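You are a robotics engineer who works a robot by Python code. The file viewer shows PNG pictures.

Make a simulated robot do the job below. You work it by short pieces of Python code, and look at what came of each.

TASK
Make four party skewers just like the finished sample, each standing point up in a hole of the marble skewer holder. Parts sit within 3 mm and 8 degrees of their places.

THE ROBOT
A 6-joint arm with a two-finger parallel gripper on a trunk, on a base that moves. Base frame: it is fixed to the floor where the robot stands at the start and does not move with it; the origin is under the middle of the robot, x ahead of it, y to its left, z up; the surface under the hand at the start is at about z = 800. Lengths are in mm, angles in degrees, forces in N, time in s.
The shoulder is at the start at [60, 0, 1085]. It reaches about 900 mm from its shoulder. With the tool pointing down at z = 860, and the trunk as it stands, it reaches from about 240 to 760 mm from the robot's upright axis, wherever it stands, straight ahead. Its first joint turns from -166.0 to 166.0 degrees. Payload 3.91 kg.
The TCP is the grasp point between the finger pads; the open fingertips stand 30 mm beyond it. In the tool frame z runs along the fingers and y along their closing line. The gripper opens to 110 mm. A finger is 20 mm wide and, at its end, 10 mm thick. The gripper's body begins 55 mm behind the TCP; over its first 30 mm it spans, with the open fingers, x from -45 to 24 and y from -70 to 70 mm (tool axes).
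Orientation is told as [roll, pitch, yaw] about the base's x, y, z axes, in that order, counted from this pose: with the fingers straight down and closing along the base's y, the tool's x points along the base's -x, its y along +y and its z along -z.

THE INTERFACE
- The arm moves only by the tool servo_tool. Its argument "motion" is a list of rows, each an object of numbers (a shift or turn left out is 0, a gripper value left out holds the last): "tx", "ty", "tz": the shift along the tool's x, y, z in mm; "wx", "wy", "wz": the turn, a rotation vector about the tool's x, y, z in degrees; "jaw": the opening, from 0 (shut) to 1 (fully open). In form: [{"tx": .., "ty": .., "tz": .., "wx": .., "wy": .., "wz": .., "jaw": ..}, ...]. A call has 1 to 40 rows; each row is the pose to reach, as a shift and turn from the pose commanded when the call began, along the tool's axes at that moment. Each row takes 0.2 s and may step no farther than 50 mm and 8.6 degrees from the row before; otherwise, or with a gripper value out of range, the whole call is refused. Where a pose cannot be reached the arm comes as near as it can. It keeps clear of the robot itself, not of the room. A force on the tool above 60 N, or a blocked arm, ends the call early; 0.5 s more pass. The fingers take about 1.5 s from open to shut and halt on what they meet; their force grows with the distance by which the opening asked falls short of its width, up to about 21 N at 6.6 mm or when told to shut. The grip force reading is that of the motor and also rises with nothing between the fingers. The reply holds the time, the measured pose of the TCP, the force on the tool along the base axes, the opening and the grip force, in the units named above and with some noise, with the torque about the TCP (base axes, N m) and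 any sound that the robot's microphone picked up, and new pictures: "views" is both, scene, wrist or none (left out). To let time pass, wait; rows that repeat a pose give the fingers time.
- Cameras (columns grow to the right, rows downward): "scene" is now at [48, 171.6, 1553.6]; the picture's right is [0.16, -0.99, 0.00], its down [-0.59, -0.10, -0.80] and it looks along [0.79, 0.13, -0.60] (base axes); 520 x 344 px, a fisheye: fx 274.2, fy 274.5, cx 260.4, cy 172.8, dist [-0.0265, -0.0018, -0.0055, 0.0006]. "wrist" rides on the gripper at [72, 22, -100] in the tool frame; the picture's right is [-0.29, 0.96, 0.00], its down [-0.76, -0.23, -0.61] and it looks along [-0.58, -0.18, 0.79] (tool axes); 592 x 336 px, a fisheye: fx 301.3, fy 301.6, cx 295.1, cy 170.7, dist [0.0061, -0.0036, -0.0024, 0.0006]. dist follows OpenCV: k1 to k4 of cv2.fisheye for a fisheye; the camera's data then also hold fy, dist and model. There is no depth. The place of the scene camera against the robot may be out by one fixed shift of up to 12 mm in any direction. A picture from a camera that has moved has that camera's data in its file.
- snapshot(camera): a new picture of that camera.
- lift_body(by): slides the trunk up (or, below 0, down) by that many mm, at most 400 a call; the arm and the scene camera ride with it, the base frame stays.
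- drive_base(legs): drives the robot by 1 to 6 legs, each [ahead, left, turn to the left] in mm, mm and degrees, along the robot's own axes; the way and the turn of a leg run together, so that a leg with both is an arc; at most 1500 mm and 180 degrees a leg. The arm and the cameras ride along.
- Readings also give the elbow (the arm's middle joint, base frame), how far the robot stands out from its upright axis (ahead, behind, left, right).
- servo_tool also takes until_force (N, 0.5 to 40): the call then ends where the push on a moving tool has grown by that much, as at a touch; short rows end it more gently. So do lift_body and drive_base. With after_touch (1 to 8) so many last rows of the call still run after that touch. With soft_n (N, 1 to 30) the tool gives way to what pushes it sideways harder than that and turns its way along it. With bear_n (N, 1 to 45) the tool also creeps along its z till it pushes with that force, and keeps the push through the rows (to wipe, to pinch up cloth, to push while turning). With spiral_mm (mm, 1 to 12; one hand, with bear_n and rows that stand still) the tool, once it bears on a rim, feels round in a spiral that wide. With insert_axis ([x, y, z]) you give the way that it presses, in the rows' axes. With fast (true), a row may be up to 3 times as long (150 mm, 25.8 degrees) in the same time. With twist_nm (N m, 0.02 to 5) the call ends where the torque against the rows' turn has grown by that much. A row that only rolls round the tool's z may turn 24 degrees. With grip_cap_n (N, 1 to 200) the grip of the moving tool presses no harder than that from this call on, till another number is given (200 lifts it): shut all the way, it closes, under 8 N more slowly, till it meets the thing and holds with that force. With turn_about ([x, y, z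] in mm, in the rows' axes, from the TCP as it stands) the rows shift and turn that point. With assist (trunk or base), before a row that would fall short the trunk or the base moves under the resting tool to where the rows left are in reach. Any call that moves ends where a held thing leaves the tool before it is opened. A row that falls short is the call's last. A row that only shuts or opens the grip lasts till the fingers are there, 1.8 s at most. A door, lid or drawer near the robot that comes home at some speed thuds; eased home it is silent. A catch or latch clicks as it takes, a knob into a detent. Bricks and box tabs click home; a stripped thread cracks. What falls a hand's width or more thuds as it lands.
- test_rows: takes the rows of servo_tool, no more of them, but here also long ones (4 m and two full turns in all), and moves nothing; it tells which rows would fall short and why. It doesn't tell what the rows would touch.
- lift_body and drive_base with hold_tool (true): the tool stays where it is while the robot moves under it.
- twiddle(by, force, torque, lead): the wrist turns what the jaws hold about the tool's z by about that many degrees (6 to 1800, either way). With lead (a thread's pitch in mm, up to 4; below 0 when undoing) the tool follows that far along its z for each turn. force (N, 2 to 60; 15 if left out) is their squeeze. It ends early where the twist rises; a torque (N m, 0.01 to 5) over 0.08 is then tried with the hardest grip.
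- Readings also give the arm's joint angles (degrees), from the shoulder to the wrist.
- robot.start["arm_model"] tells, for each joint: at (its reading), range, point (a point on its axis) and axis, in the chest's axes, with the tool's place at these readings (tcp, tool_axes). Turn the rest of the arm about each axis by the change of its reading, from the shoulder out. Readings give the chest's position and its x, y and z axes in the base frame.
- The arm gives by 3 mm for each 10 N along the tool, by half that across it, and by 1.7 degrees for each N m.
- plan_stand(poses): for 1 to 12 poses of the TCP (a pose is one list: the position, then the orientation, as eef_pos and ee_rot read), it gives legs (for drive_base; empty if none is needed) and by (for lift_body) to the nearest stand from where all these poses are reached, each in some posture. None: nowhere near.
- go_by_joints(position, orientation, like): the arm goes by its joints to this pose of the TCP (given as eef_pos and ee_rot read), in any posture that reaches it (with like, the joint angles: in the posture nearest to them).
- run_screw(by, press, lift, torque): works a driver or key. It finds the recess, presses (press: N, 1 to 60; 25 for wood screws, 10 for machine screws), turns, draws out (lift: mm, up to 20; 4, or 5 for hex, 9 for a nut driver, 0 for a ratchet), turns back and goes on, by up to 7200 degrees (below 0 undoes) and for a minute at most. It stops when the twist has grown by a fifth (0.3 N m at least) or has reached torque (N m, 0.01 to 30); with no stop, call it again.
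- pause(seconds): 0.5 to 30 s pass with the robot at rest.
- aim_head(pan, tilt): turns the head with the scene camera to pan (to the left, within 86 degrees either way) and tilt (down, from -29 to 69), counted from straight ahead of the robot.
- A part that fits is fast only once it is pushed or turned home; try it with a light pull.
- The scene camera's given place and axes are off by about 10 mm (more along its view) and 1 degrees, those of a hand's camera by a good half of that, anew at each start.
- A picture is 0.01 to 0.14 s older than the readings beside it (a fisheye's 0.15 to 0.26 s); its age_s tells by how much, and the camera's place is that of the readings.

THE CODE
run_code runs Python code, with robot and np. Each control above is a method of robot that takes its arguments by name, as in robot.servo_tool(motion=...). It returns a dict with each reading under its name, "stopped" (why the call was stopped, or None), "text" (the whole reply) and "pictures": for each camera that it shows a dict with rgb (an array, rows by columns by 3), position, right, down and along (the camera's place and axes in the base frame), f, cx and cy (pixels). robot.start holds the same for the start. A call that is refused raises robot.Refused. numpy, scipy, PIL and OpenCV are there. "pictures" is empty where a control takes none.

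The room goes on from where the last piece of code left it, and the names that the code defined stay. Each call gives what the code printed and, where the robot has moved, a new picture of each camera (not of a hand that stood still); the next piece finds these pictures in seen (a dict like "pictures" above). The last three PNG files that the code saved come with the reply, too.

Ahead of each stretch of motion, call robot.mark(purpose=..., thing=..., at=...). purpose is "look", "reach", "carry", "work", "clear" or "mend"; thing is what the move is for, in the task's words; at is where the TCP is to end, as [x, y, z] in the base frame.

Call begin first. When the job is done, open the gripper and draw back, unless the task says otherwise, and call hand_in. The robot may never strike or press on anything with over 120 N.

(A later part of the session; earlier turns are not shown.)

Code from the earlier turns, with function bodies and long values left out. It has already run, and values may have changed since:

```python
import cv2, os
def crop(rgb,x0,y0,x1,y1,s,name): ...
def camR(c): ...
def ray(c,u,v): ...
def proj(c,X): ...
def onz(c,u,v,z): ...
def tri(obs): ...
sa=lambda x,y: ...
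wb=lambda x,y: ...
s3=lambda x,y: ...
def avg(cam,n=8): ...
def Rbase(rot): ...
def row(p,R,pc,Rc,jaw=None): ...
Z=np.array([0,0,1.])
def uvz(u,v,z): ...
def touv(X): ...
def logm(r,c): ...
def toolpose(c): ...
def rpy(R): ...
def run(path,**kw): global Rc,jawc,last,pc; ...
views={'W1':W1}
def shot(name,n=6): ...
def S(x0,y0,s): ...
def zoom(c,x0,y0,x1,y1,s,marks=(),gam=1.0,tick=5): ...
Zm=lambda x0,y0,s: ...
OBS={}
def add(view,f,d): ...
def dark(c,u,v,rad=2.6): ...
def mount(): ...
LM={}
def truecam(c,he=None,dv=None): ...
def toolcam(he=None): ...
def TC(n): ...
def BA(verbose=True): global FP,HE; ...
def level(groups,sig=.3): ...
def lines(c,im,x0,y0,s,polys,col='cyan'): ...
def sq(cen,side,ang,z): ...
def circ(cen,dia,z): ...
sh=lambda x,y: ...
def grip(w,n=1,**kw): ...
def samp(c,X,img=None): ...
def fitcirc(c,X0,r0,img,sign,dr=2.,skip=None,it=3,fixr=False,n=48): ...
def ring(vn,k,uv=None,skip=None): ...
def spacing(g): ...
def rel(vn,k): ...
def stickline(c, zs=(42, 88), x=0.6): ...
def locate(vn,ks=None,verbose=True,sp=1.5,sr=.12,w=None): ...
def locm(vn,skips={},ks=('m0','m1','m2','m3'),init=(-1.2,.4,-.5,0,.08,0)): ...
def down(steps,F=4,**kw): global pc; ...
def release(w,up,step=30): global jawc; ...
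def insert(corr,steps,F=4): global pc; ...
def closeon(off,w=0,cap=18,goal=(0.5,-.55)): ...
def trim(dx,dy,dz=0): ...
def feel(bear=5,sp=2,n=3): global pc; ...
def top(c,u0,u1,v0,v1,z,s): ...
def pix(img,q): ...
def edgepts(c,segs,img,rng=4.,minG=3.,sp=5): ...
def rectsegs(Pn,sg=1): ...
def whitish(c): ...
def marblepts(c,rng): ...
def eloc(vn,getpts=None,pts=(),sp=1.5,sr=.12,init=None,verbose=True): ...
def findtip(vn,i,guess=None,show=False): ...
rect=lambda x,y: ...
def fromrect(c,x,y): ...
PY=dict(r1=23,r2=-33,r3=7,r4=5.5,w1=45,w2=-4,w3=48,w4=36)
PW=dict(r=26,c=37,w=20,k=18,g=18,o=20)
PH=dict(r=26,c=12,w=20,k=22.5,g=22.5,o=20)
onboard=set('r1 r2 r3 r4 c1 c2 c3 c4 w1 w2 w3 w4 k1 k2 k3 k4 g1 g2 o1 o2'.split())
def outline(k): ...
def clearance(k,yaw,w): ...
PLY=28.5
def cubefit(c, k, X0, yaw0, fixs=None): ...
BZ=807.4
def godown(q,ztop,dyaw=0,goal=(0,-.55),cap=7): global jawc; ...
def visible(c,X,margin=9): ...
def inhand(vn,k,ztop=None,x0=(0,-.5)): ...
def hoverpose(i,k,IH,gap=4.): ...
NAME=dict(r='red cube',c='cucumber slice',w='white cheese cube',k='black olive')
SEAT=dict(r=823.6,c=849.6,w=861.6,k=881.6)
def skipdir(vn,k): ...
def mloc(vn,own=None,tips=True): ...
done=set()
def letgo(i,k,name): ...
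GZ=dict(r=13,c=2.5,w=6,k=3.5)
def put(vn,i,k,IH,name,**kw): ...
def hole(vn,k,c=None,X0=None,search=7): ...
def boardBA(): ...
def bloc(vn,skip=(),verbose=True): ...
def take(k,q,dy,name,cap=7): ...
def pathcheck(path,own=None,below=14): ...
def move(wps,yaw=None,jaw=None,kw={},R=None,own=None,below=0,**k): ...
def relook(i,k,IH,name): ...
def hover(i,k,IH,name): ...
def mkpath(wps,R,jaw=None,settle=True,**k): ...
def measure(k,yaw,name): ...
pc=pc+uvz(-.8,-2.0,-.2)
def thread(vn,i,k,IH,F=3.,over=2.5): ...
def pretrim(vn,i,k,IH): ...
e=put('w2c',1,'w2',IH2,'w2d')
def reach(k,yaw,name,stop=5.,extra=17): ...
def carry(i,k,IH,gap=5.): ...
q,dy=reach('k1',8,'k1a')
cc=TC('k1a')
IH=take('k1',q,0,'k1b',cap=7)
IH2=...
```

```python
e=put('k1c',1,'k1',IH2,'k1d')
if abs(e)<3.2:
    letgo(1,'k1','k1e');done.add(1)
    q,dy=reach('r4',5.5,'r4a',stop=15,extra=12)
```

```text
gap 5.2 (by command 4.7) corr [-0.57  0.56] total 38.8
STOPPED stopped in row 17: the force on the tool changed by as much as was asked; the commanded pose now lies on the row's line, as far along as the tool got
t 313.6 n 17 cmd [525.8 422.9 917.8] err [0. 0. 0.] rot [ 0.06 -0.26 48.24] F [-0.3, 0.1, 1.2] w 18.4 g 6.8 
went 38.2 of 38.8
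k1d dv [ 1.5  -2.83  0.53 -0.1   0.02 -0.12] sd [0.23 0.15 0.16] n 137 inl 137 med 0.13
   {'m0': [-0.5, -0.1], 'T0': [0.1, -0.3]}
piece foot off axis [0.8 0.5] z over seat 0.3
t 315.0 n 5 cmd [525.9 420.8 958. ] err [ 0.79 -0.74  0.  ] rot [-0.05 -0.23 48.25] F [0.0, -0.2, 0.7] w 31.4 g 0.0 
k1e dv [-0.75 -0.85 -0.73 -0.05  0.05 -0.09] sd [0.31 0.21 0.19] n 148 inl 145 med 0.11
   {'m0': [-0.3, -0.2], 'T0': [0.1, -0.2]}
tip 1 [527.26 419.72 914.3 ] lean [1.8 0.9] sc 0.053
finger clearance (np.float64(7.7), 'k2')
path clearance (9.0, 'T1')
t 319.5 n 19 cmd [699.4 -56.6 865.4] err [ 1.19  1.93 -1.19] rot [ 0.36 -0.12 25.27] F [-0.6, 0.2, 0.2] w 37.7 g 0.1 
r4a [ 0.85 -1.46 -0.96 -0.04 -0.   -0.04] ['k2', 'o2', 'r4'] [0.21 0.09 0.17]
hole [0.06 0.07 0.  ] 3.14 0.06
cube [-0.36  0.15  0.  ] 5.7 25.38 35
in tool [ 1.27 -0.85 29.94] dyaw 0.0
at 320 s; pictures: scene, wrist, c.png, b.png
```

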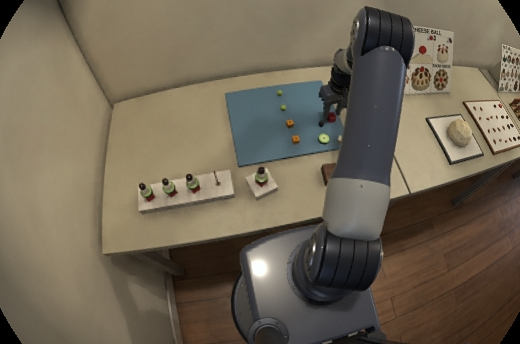

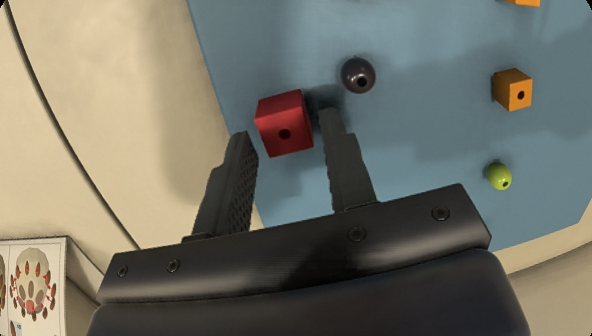

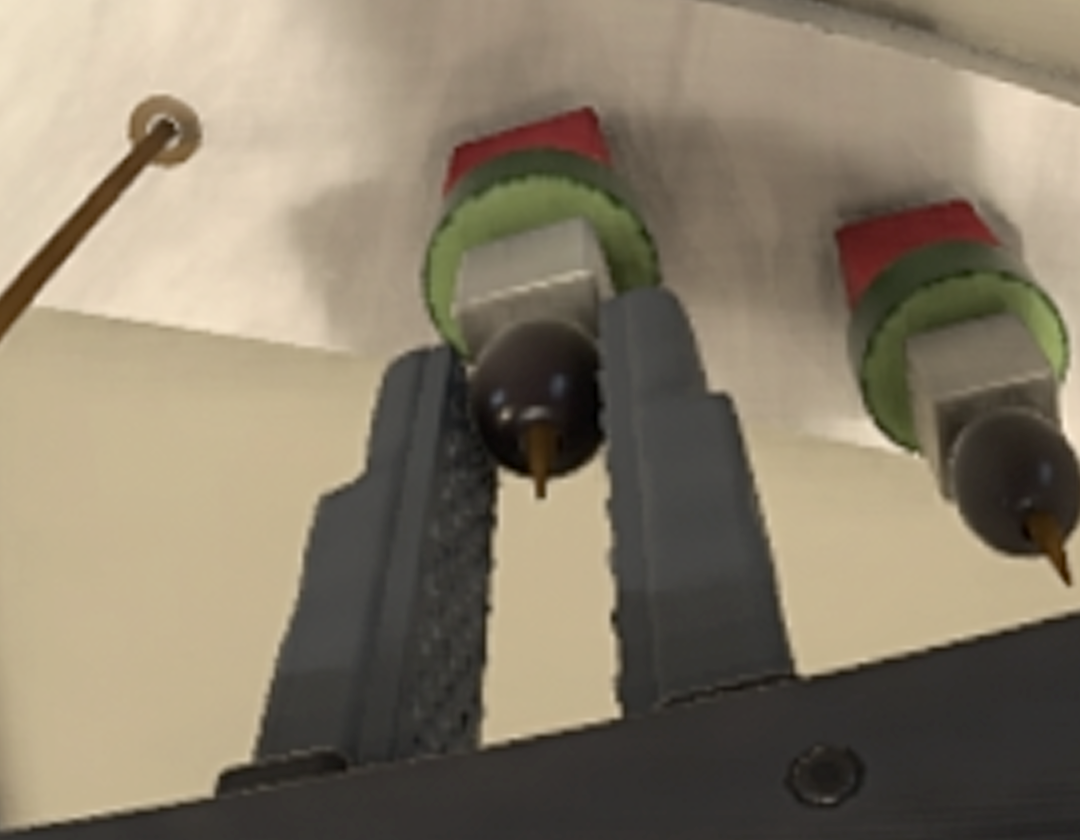

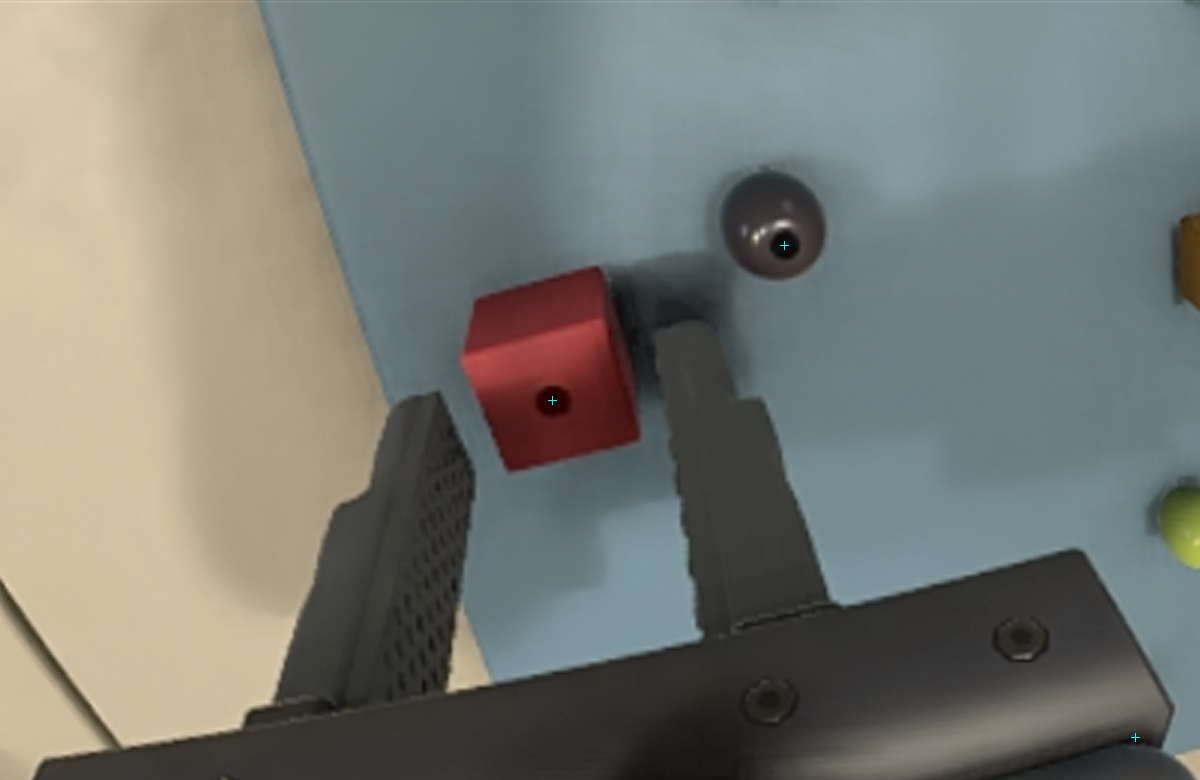

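```python
IH=take('r4',q,dy,'r4b',cap=8)
if 23<last['gripper_width']<28: IH2=hover(0,'r4',IH,'r4c')
```

```text
t 321.2 n 4 cmd [698.1 -57.  852.5] err [ 2.68  0.35 -1.51] rot [ 0.42 -0.01 25.17] F [1.3, -0.2, 1.5] w 25.6 g 7.8 
r4b [-1.55 -0.28  0.37  0.    0.01  0.03] ['k2', 'o2'] [0.02 0.04]
in hand [-1.27 -0.37 18.01] r 3.15 e 0.09
z by y 18.6
in hand [-1.46 -0.43 18.33] r 3.15 e 0.09
path clearance (20.0, 'T1')
t 326.0 n 19 cmd [521.7 349.  964.5] err [-1.46  0.63 -0.67] rot [-0.01 -0.35 47.94] F [-0.5, 0.1, -0.4] w 25.6 g 7.9 
r4c dv [ 1.58 -1.03  0.99 -0.09  0.27 -0.06] sd [0.59 0.31 0.28] n 132 inl 130 med 0.08
   {'m0': [-0.1, -0.1]}
in hand [-1.15 -0.31 18.33] r 2.9 e 0.06
tip in tool [-2.05  0.07 50.54]
at 326 s; pictures: scene, wrist, b.png, a.png
```

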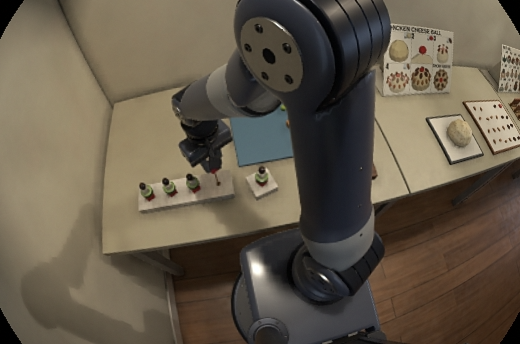

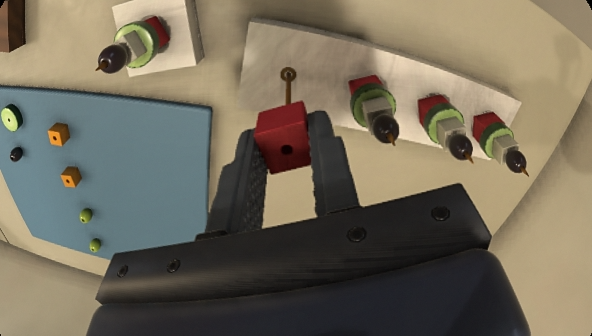

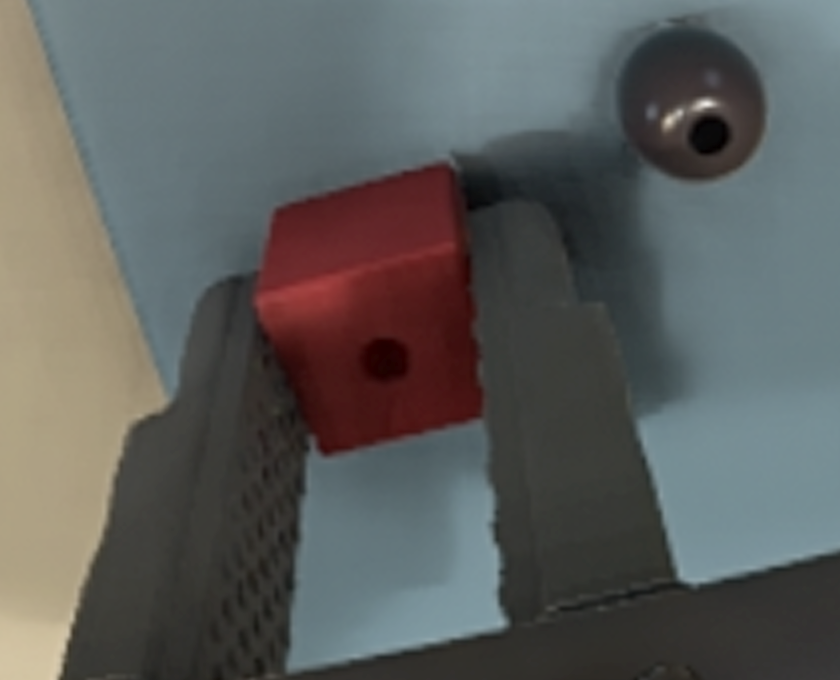

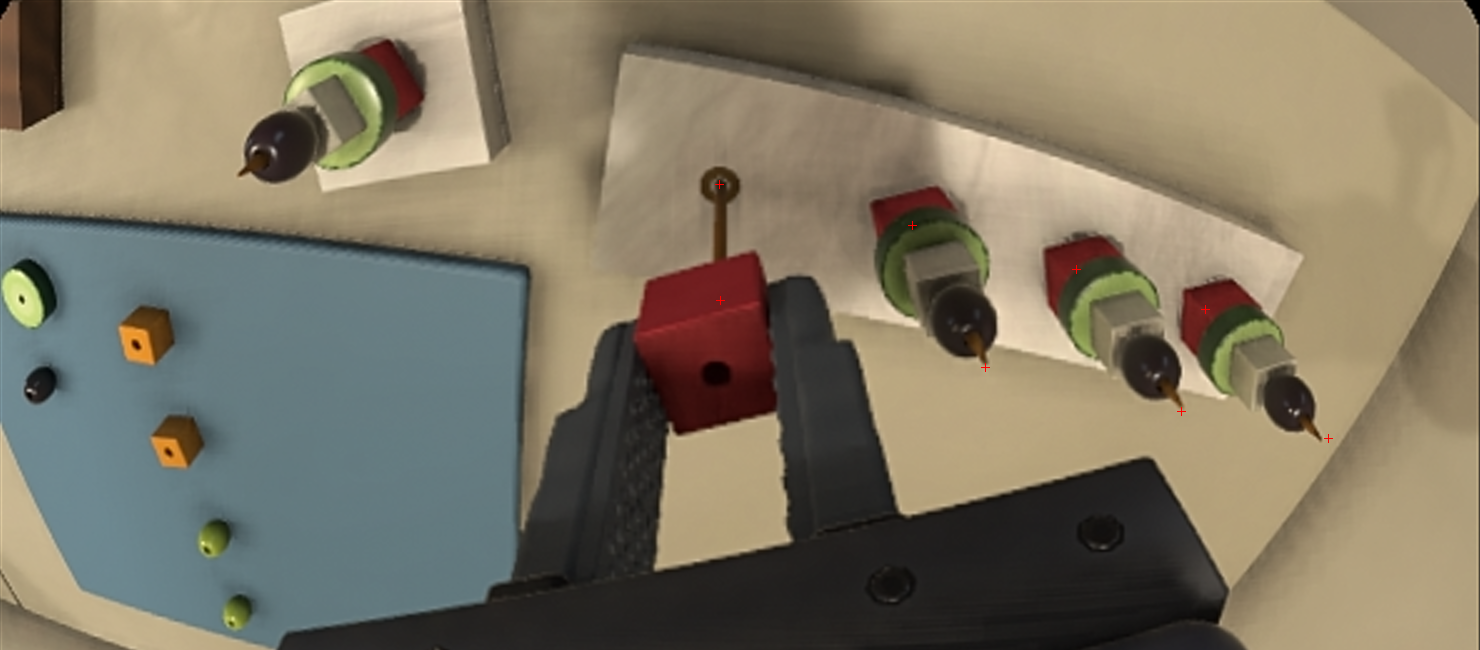

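```python
e=put('r4c',0,'r4',IH2,'r4d')
if abs(e)<2.4:
    letgo(0,'r4','r4e')
    GZ['c']=2.4
    q,dy=reach('c1',PLY,'c1a',stop=6)
```

```text
gap 5.3 (by command 4.7) corr [-1.29  0.06] total 96.9
STOPPED stopped in row 28: the force on the tool changed by as much as was asked; the commanded pose now lies on the row's line, as far along as the tool got
t 332.0 n 28 cmd [523.9 348.9 868.7] err [0. 0. 0.] rot [-0.06 -0.26 47.85] F [0.1, -0.6, -0.3] w 25.6 g 7.9 
went 95.5 of 96.9
r4d dv [ 0.94 -1.06 -0.47 -0.07  0.16 -0.02] sd [0.14 0.14 0.18] n 124 inl 118 med 0.15
   {}
piece foot off axis [-0. -1.] z over seat 0.3
t 333.7 n 7 cmd [524.8 349.9 958. ] err [-1.79 -0.48 -1.81] rot [-0.1  -0.2  47.87] F [0.6, -0.7, 0.2] w 37.8 g 0.0 
r4e dv [ 1.16 -1.79 -0.31 -0.01  0.13 -0.01] sd [0.44 0.31 0.29] n 130 inl 130 med 0.11
   {}
tip 0 [524.83 345.09 914.3 ] lean [-0.9 -3.8] sc 0.025
finger clearance (np.float64(19.8), 'w1')
path clearance (9.0, 'T0')
t 337.7 n 16 cmd [621.7  -3.1 845.8] err [ 0.73 -0.2  -2.2 ] rot [-0.06  0.02 47.91] F [0.5, 0.0, 0.0] w 52.9 g 0.0 
c1a [-0.29 -1.03 -0.03 -0.03  0.01  0.05] ['c1', 'w1'] [0.13 0.11]
hole [ 0.07 -0.01  0.  ] 2.53 0.07
in tool [-0.47  0.33 24.06] dyaw 0
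at 338 s; pictures: scene, wrist, c.png, b.png
```

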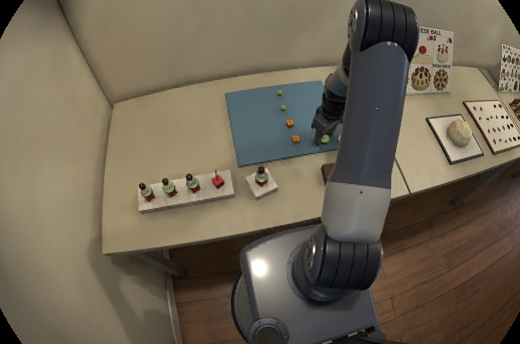

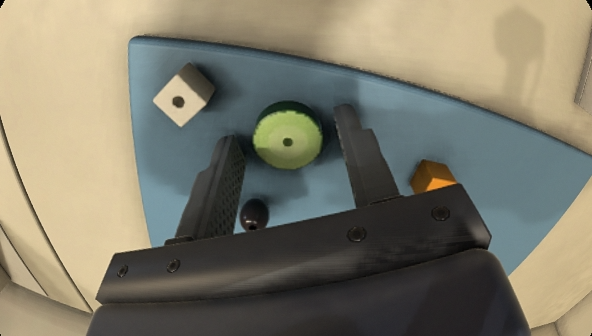

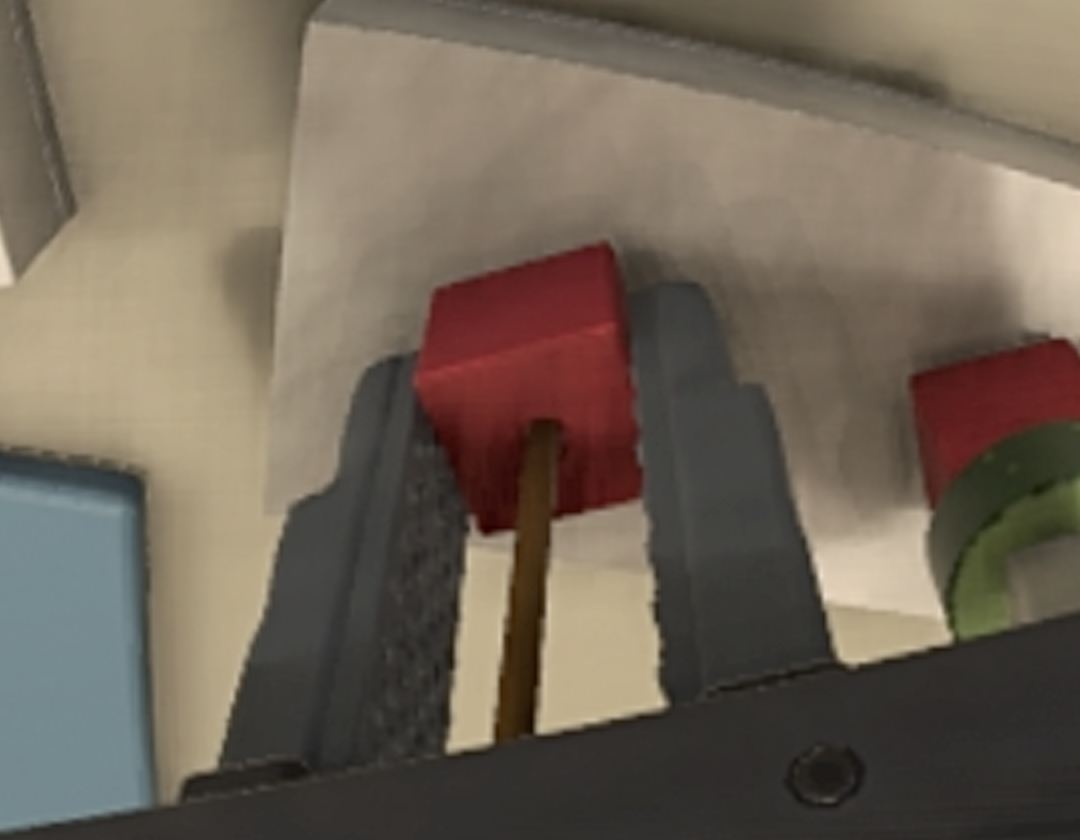

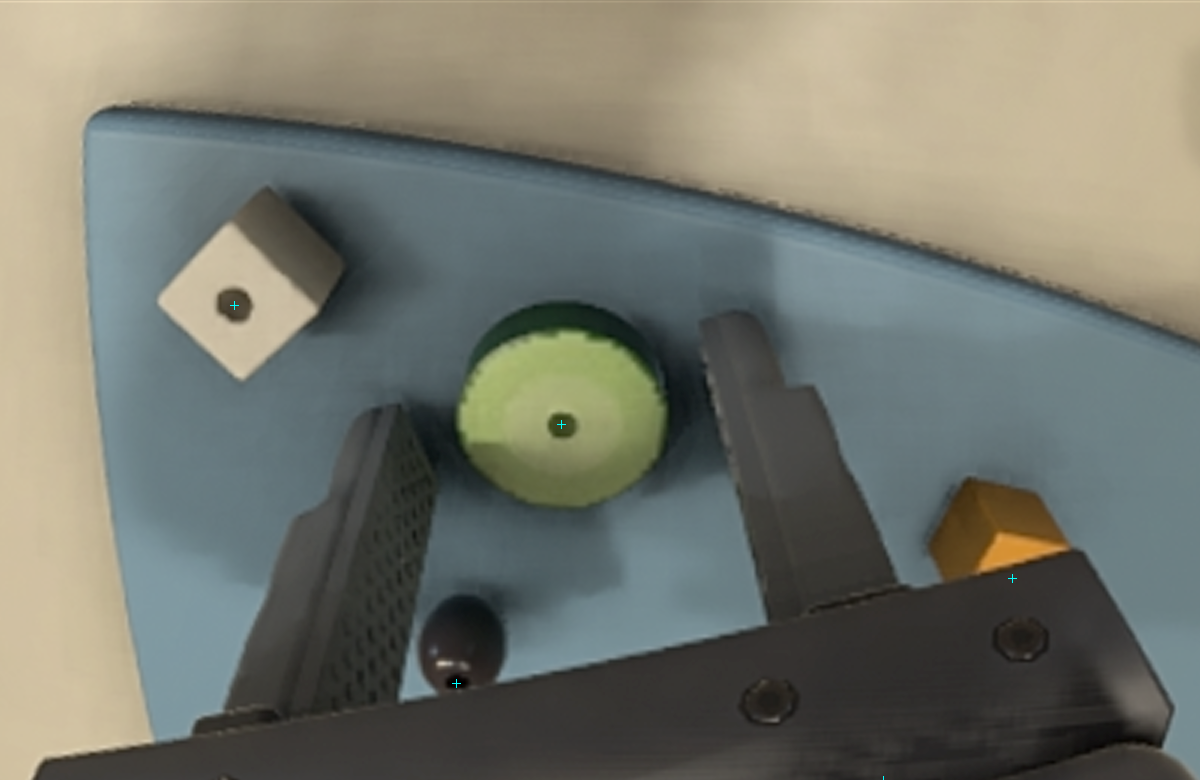

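```python
IH=take('c1',q,0,'c1b',cap=10)
print(last['gripper_width'],IH)
if 32<last['gripper_width']<39:
    IH2=hover(0,'c1',IH,'c1c')
    print(IH2)
```

```text
t 339.9 n 3 cmd [621.7  -2.1 842.1] err [ 0.82  0.68 -1.14] rot [ 0.01  0.07 47.9 ] F [1.4, -1.0, 5.5] w 34.6 g 10.2 
c1b [-0.23 -1.13  0.02 -0.    0.   -0.  ] ['w1'] [0.01]
in hand [ 0.1  -0.54 21.52] r 2.62 e 0.05
z by y 21.3
in hand [ 0.16 -0.52 21.43] r 2.61 e 0.05
34.6 [ 0.158 -0.52  21.426]
path clearance (22.0, 'T1')
t 345.2 n 22 cmd [524.7 345.6 953.6] err [-0.2   0.52 -1.1 ] rot [-0.07  0.   47.89] F [-0.5, 0.6, 0.0] w 34.6 g 10.6 
c1c dv [ 0.81 -1.16  0.19 -0.03  0.3   0.01] sd [0.53 0.31 0.3 ] n 126 inl 126 med 0.1
   {}
in hand [ 0.07 -0.51 21.43] r 2.64 e 0.05
tip in tool [-0.24  0.21 38.41]
[ 0.074 -0.511 21.426]
at 345 s; pictures: scene, wrist, b.png, a.png
```

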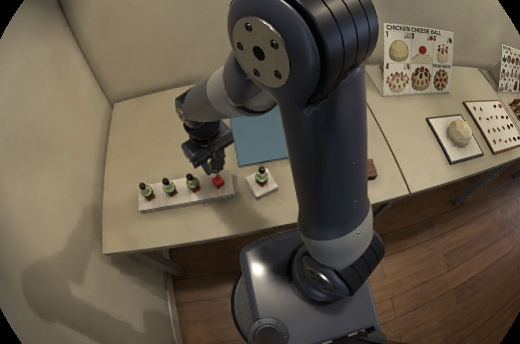

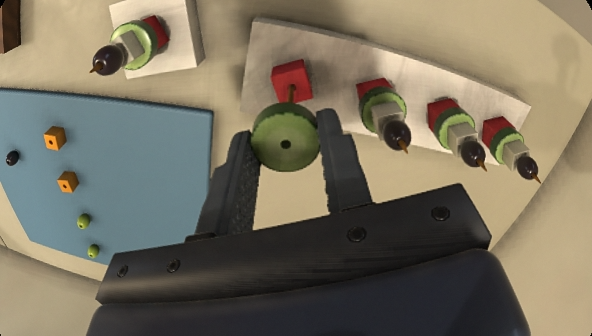

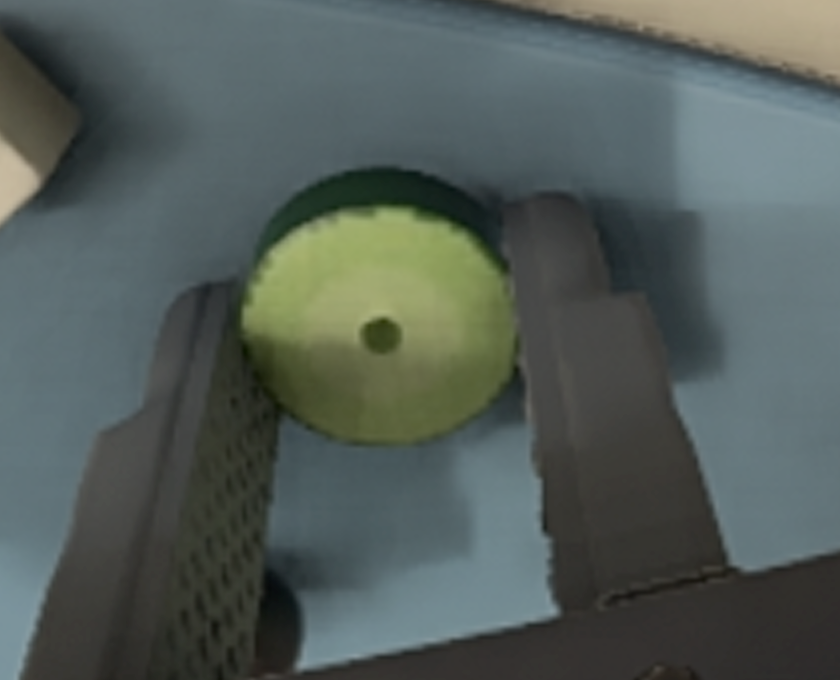

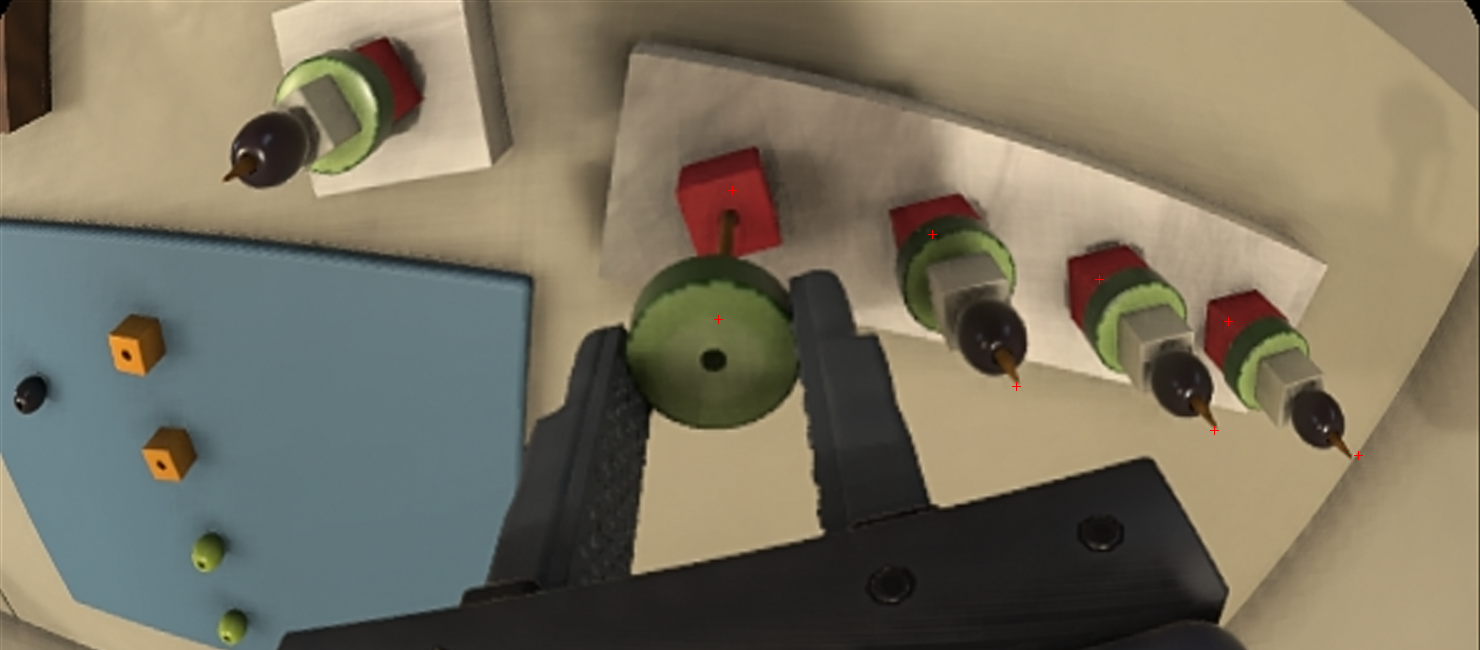

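```python
e=put('c1c',0,'c1',IH2,'c1d')
print(e)
if abs(e)<3.2:
    letgo(0,'c1','c1e')
    q,dy=reach('w1',PY['w1'],'w1a')
    print(q,dy)
```

```text
gap 4.1 (by command 4.7) corr [-0.65  1.1 ] total 69.7
STOPPED stopped in row 22: the force on the tool changed by as much as was asked; the commanded pose now lies on the row's line, as far along as the tool got
t 350.1 n 22 cmd [525.  350.8 883.8] err [0. 0. 0.] rot [-0.02  0.03 47.85] F [-0.6, 0.1, -0.2] w 34.3 g 9.9 
went 68.8 of 69.7
c1d dv [ 0.36 -1.86 -0.27 -0.06  0.13  0.02] sd [0.21 0.17 0.21] n 116 inl 116 med 0.13
   {}
piece foot off axis [-0.9 -0.4] z over seat 0.5
-0.8930455274484075
t 351.7 n 6 cmd [525.5 350.8 958. ] err [-1.03  0.1  -0.74] rot [-0.06  0.13 47.82] F [0.5, 0.2, -0.2] w 48.7 g 0.1 
c1e dv [ 0.54 -1.02 -2.28  0.05  0.16  0.08] sd [0.46 0.32 0.31] n 128 inl 126 med 0.1
   {}
tip 0 [524.17 347.63 914.3 ] lean [-1.5 -1.2] sc 0.024
finger clearance (np.float64(62.3), 'k2')
path clearance (9.0, 'T0')
t 355.9 n 17 cmd [605.3 -57.9 849.4] err [-0.34  0.79 -3.48] rot [ 0.12 -0.44 70.02] F [0.4, 0.9, 0.4] w 37.2 g 0.1 
w1a [ 2.53 -2.28 -0.19 -0.   -0.    0.  ] ['w1'] [0.03]
hole [-0.01  0.01  0.  ] 3.06 0.1
cube [-0.22 -0.2   0.  ] 49.9 19.38 36
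in tool [-0.47  1.75 18.6 ] dyaw -0.6
[-0.475  1.747 18.598] -0.6421169042148875
at 356 s; pictures: scene, wrist, c.png, b.png
```

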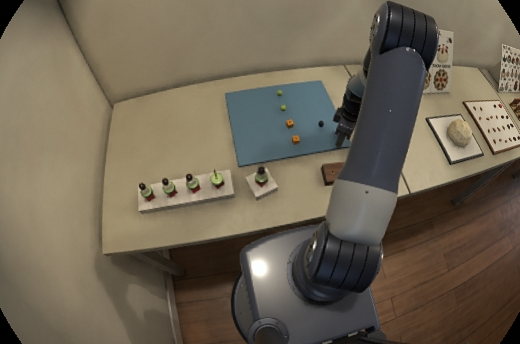

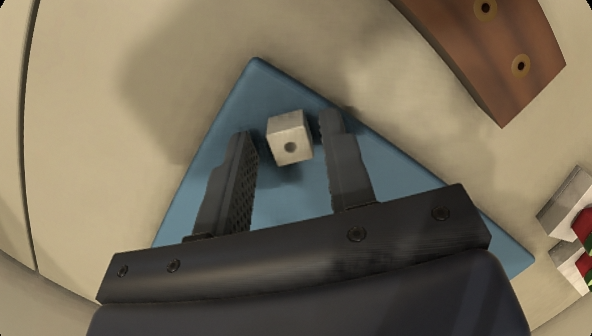

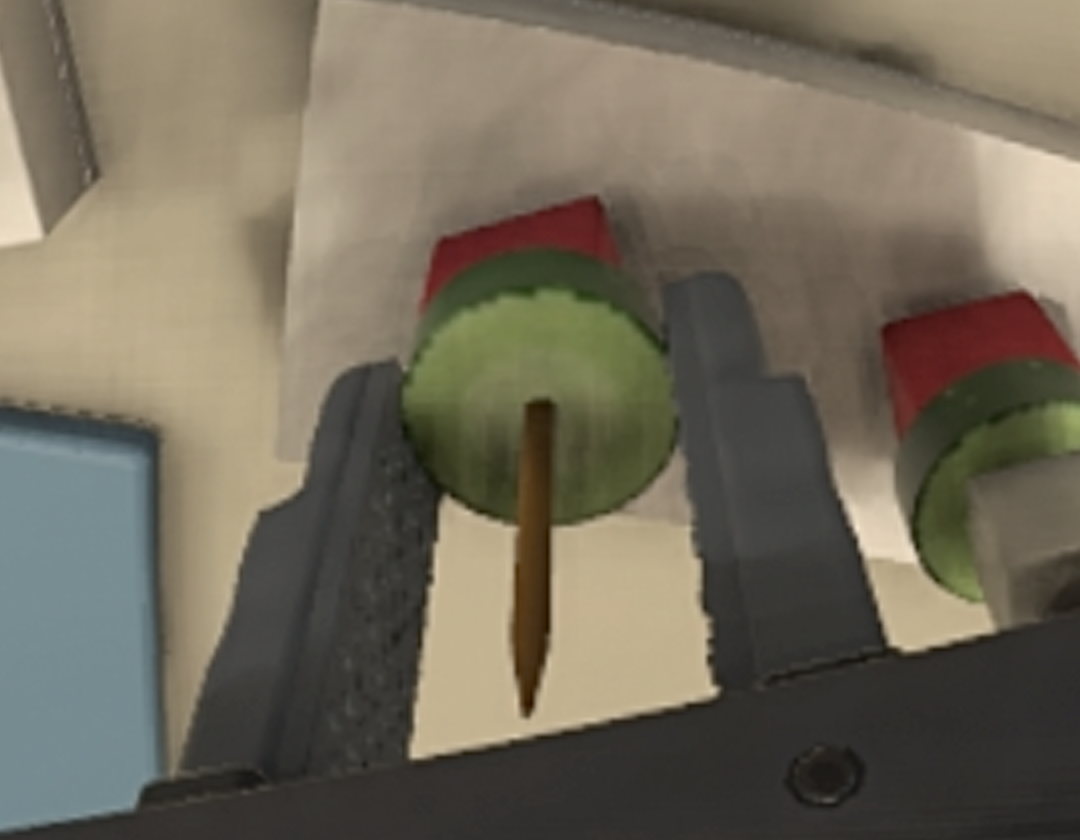

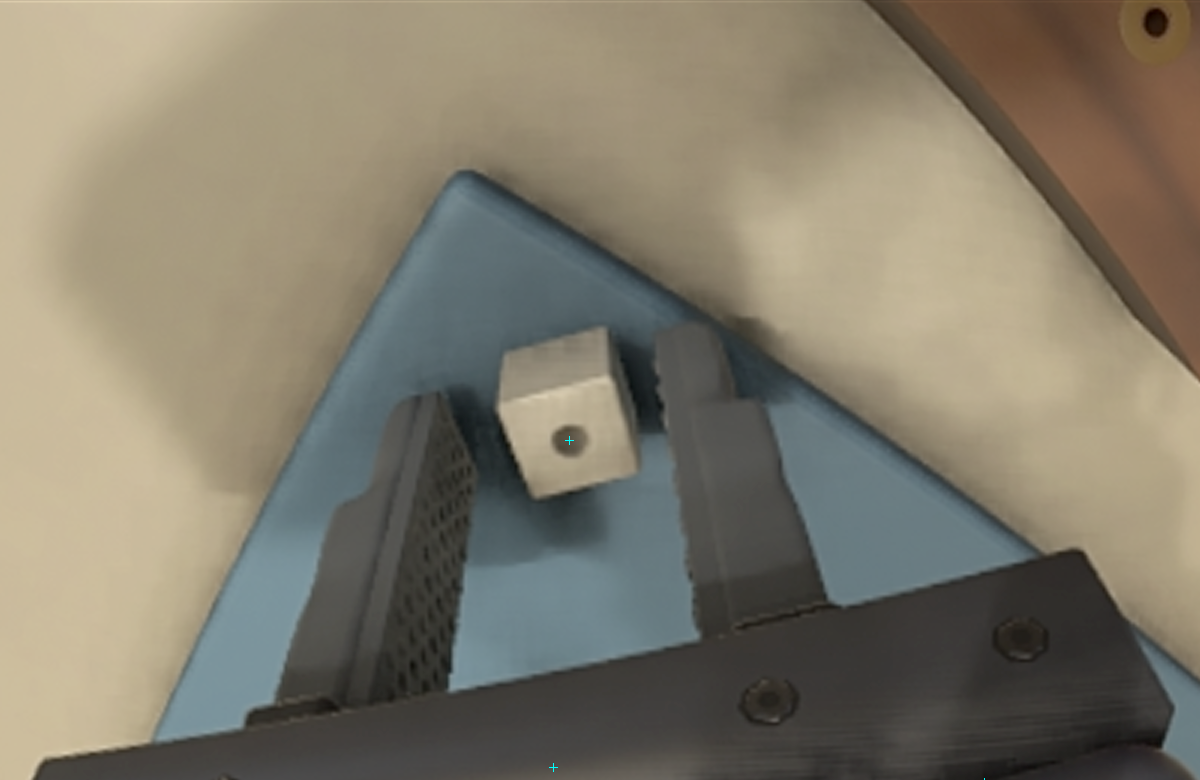

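```python
IH=take('w1',q,dy,'w1b',cap=8)
print(last['gripper_width'],IH)
if 17<last['gripper_width']<22:
    IH2=hover(0,'w1',IH,'w1c')
    print(IH2)
```

```text
t 357.8 n 3 cmd [603.9 -56.  847.8] err [ 0.83  1.66 -2.53] rot [ 0.3  -0.39 70.07] F [0.0, 1.0, 0.2] w 19.4 g 7.6 
w1b [0. 0. 0. 0. 0. 0.] [] 
in hand [ 0.85 -0.43 18.1 ] r 2.93 e 0.11
z by y 18.5
in hand [ 0.74 -0.46 18.28] r 2.94 e 0.11
19.4 [ 0.743 -0.462 18.281]
path clearance (19.8, 'T1')
t 362.5 n 19 cmd [524.6 348.4 958.5] err [-0.5   1.45 -2.78] rot [-0.06 -0.15 48.02] F [0.4, -0.5, -1.1] w 19.4 g 8.3 
w1c dv [ 0.97 -1.27  0.27 -0.06  0.35  0.02] sd [0.53 0.33 0.31] n 132 inl 129 med 0.09
   {}
in hand [ 0.59 -0.37 18.28] r 2.91 e 0.08
tip in tool [ 0.6  -0.53 41.68]
[ 0.587 -0.371 18.281]
at 363 s; pictures: scene, wrist, b.png, a.png
```

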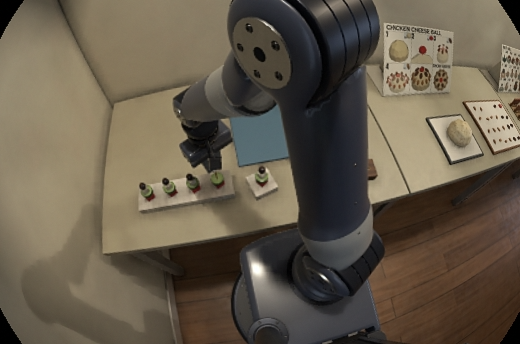

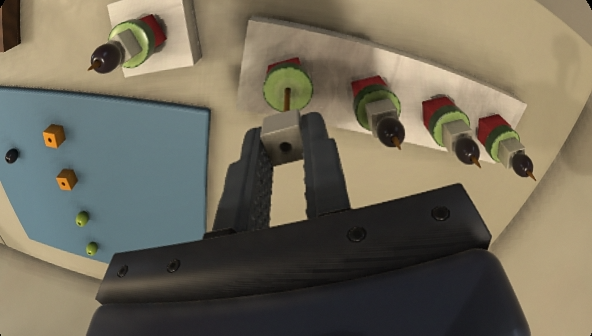

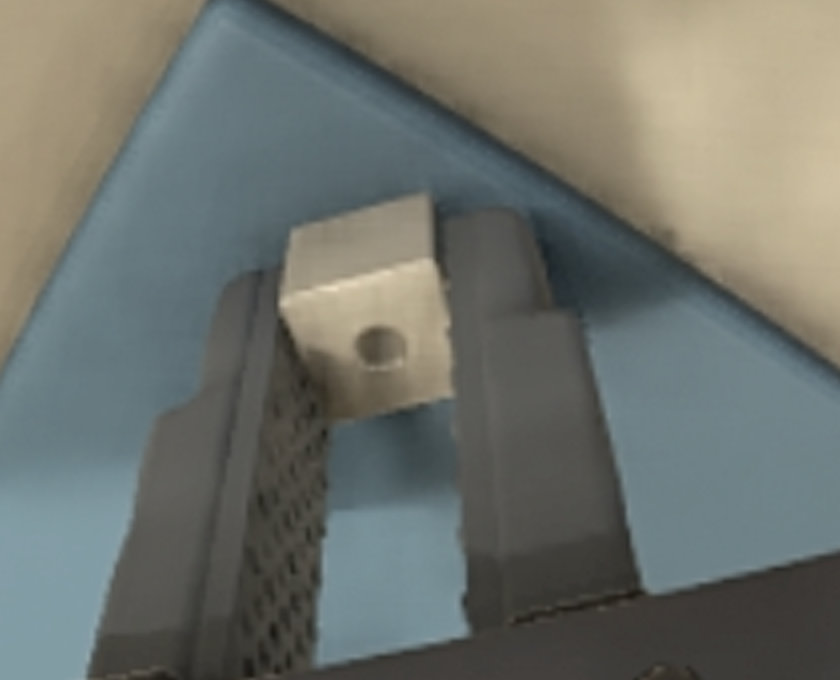

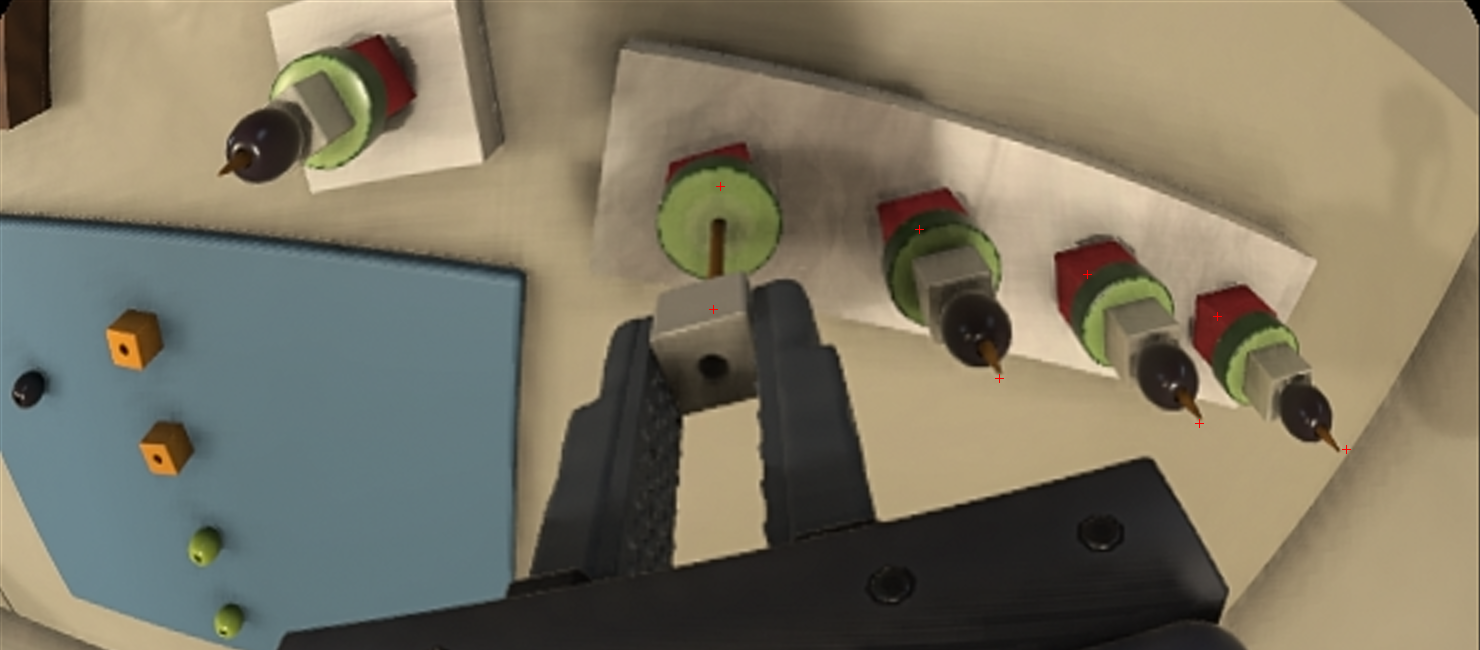

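```python
e=put('w1c',0,'w1',IH2,'w1d')
print(e)
if abs(e)<3.2:
    letgo(0,'w1','w1e')
    q,dy=reach('k2',PLY,'k2a')
    print(q,dy)
```

```text
gap 2.5 (by command 4.7) corr [-0.37 -0.09] total 56.1
STOPPED stopped in row 20: the force on the tool changed by as much as was asked; the commanded pose now lies on the row's line, as far along as the tool got
t 367.3 n 20 cmd [526.4 348.6 899.3] err [0. 0. 0.] rot [-0.08 -0.02 48.08] F [0.0, -0.1, 0.1] w 19.4 g 7.9 
went 58.8 of 56.1
w1d dv [ 0.05 -0.15  0.35 -0.    0.23 -0.08] sd [0.27 0.2  0.23] n 121 inl 118 med 0.1
   {}
piece foot off axis [ 0.2 -1. ] z over seat -0.3
2.7012981187147034
t 368.6 n 5 cmd [526.2 350.1 958. ] err [0.09 2.36 0.72] rot [-0.03 -0.01 48.04] F [0.4, -0.5, 0.3] w 32.5 g 0.1 
w1e dv [ 0.58 -2.82 -1.31 -0.    0.16 -0.01] sd [0.44 0.35 0.33] n 136 inl 134 med 0.1
   {}
tip 0 [525.96 348.11 914.3 ] lean [ 0.3 -0.8] sc 0.013
finger clearance (np.float64(66.2), 'o2')
path clearance (9.0, 'T0')
t 372.7 n 16 cmd [679.5 -13.1 847.9] err [0.31 0.85 1.  ] rot [ 0.05 -0.25 47.99] F [-0.1, -0.4, 0.4] w 36.3 g 0.1 
k2a [ 0.33 -1.58 -1.85 -0.01 -0.01  0.01] ['k2', 'o1'] [0.   0.03]
hole [ 0. -0.  0.] 2.53 0.07
in tool [-0.18  0.02 18.2 ] dyaw 0
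[-0.178  0.02  18.2  ] 0
at 373 s; pictures: scene, wrist, c.png, b.png
```

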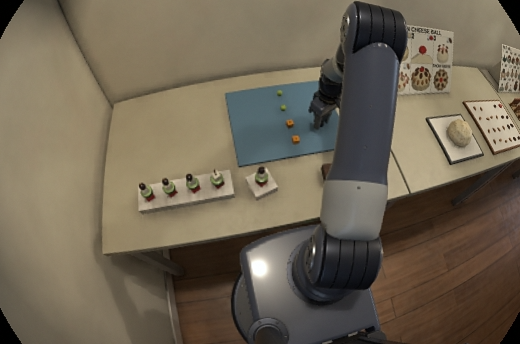

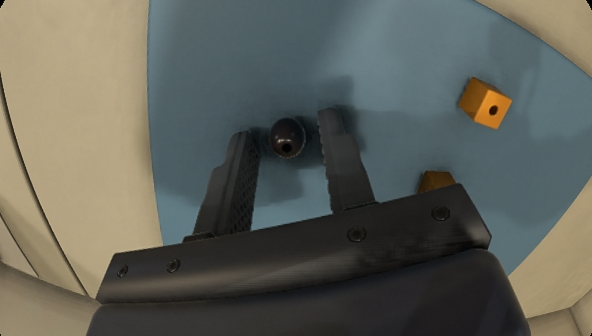

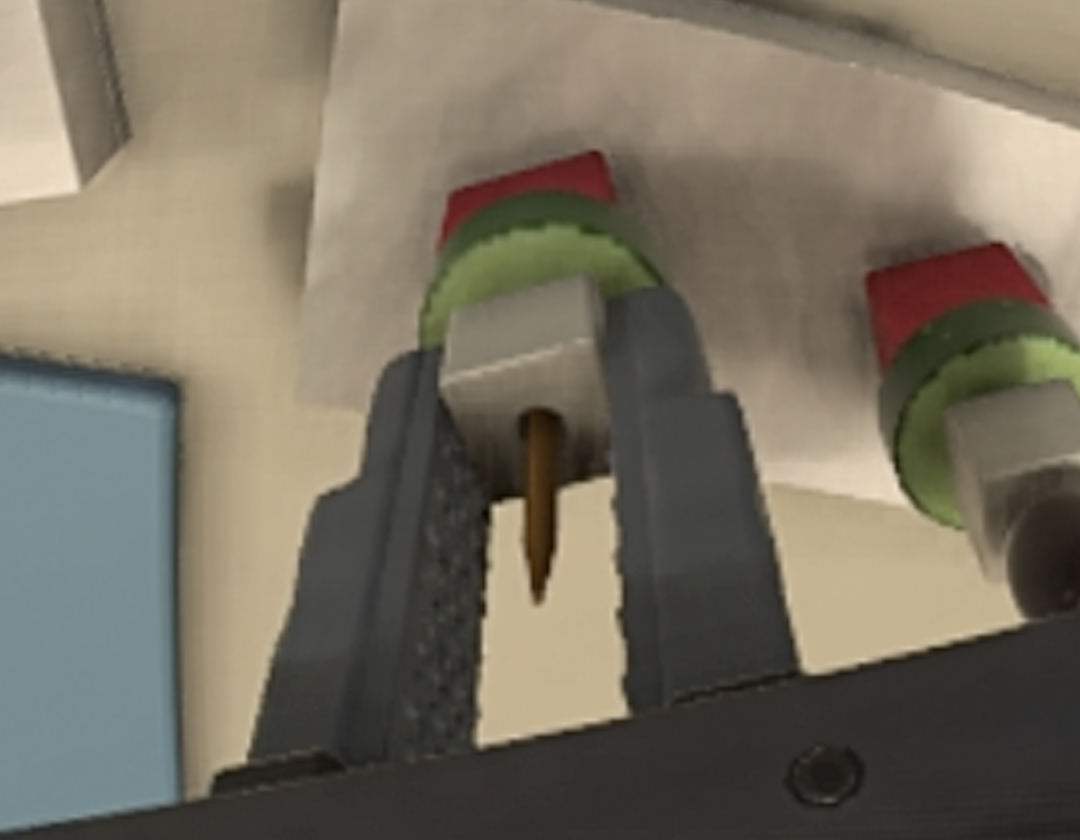

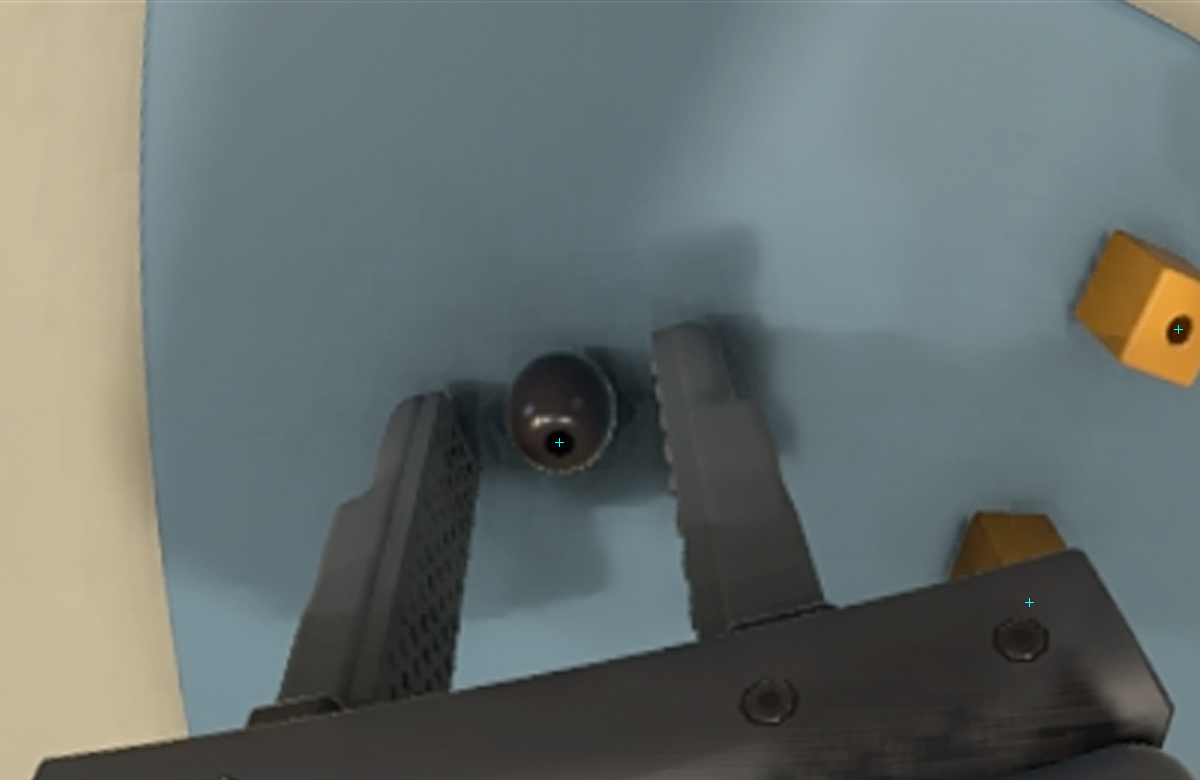

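```python
IH=take('k2',q,0,'k2b',cap=7)
print(last['gripper_width'],IH)
if 15<last['gripper_width']<21:
    IH2=hover(0,'k2',IH,'k2c')
    print(IH2)
```

```text
t 374.7 n 3 cmd [679.3 -12.5 843.7] err [0.83 1.32 0.28] rot [-0.02 -0.14 48.04] F [0.5, 0.2, 0.4] w 18.7 g 6.2 
k2b [ 0.04 -0.78 -0.76 -0.01 -0.01  0.01] ['o1'] [0.01]
in hand [ 0.2  -0.49 14.37] r 2.62 e 0.06
z by y 14.4
in hand [ 0.18 -0.5  14.39] r 2.62 e 0.06
18.7 [ 0.182 -0.495 14.394]
path clearance (19.3, 'T1')
t 379.2 n 18 cmd [525.9 348.6 956.1] err [ 0.78  0.64 -0.22] rot [-0.07 -0.12 47.98] F [-0.3, 1.1, 0.4] w 18.7 g 5.5 
k2c dv [-0.56 -1.25 -0.1  -0.06  0.26  0.03] sd [0.51 0.34 0.32] n 134 inl 132 med 0.09
   {}
in hand [ 0.2  -0.46 14.39] r 2.72 e 0.1
tip in tool [-0.2  -0.32 41.48]
[ 0.198 -0.46  14.394]
at 379 s; pictures: scene, wrist, b.png, a.png
```

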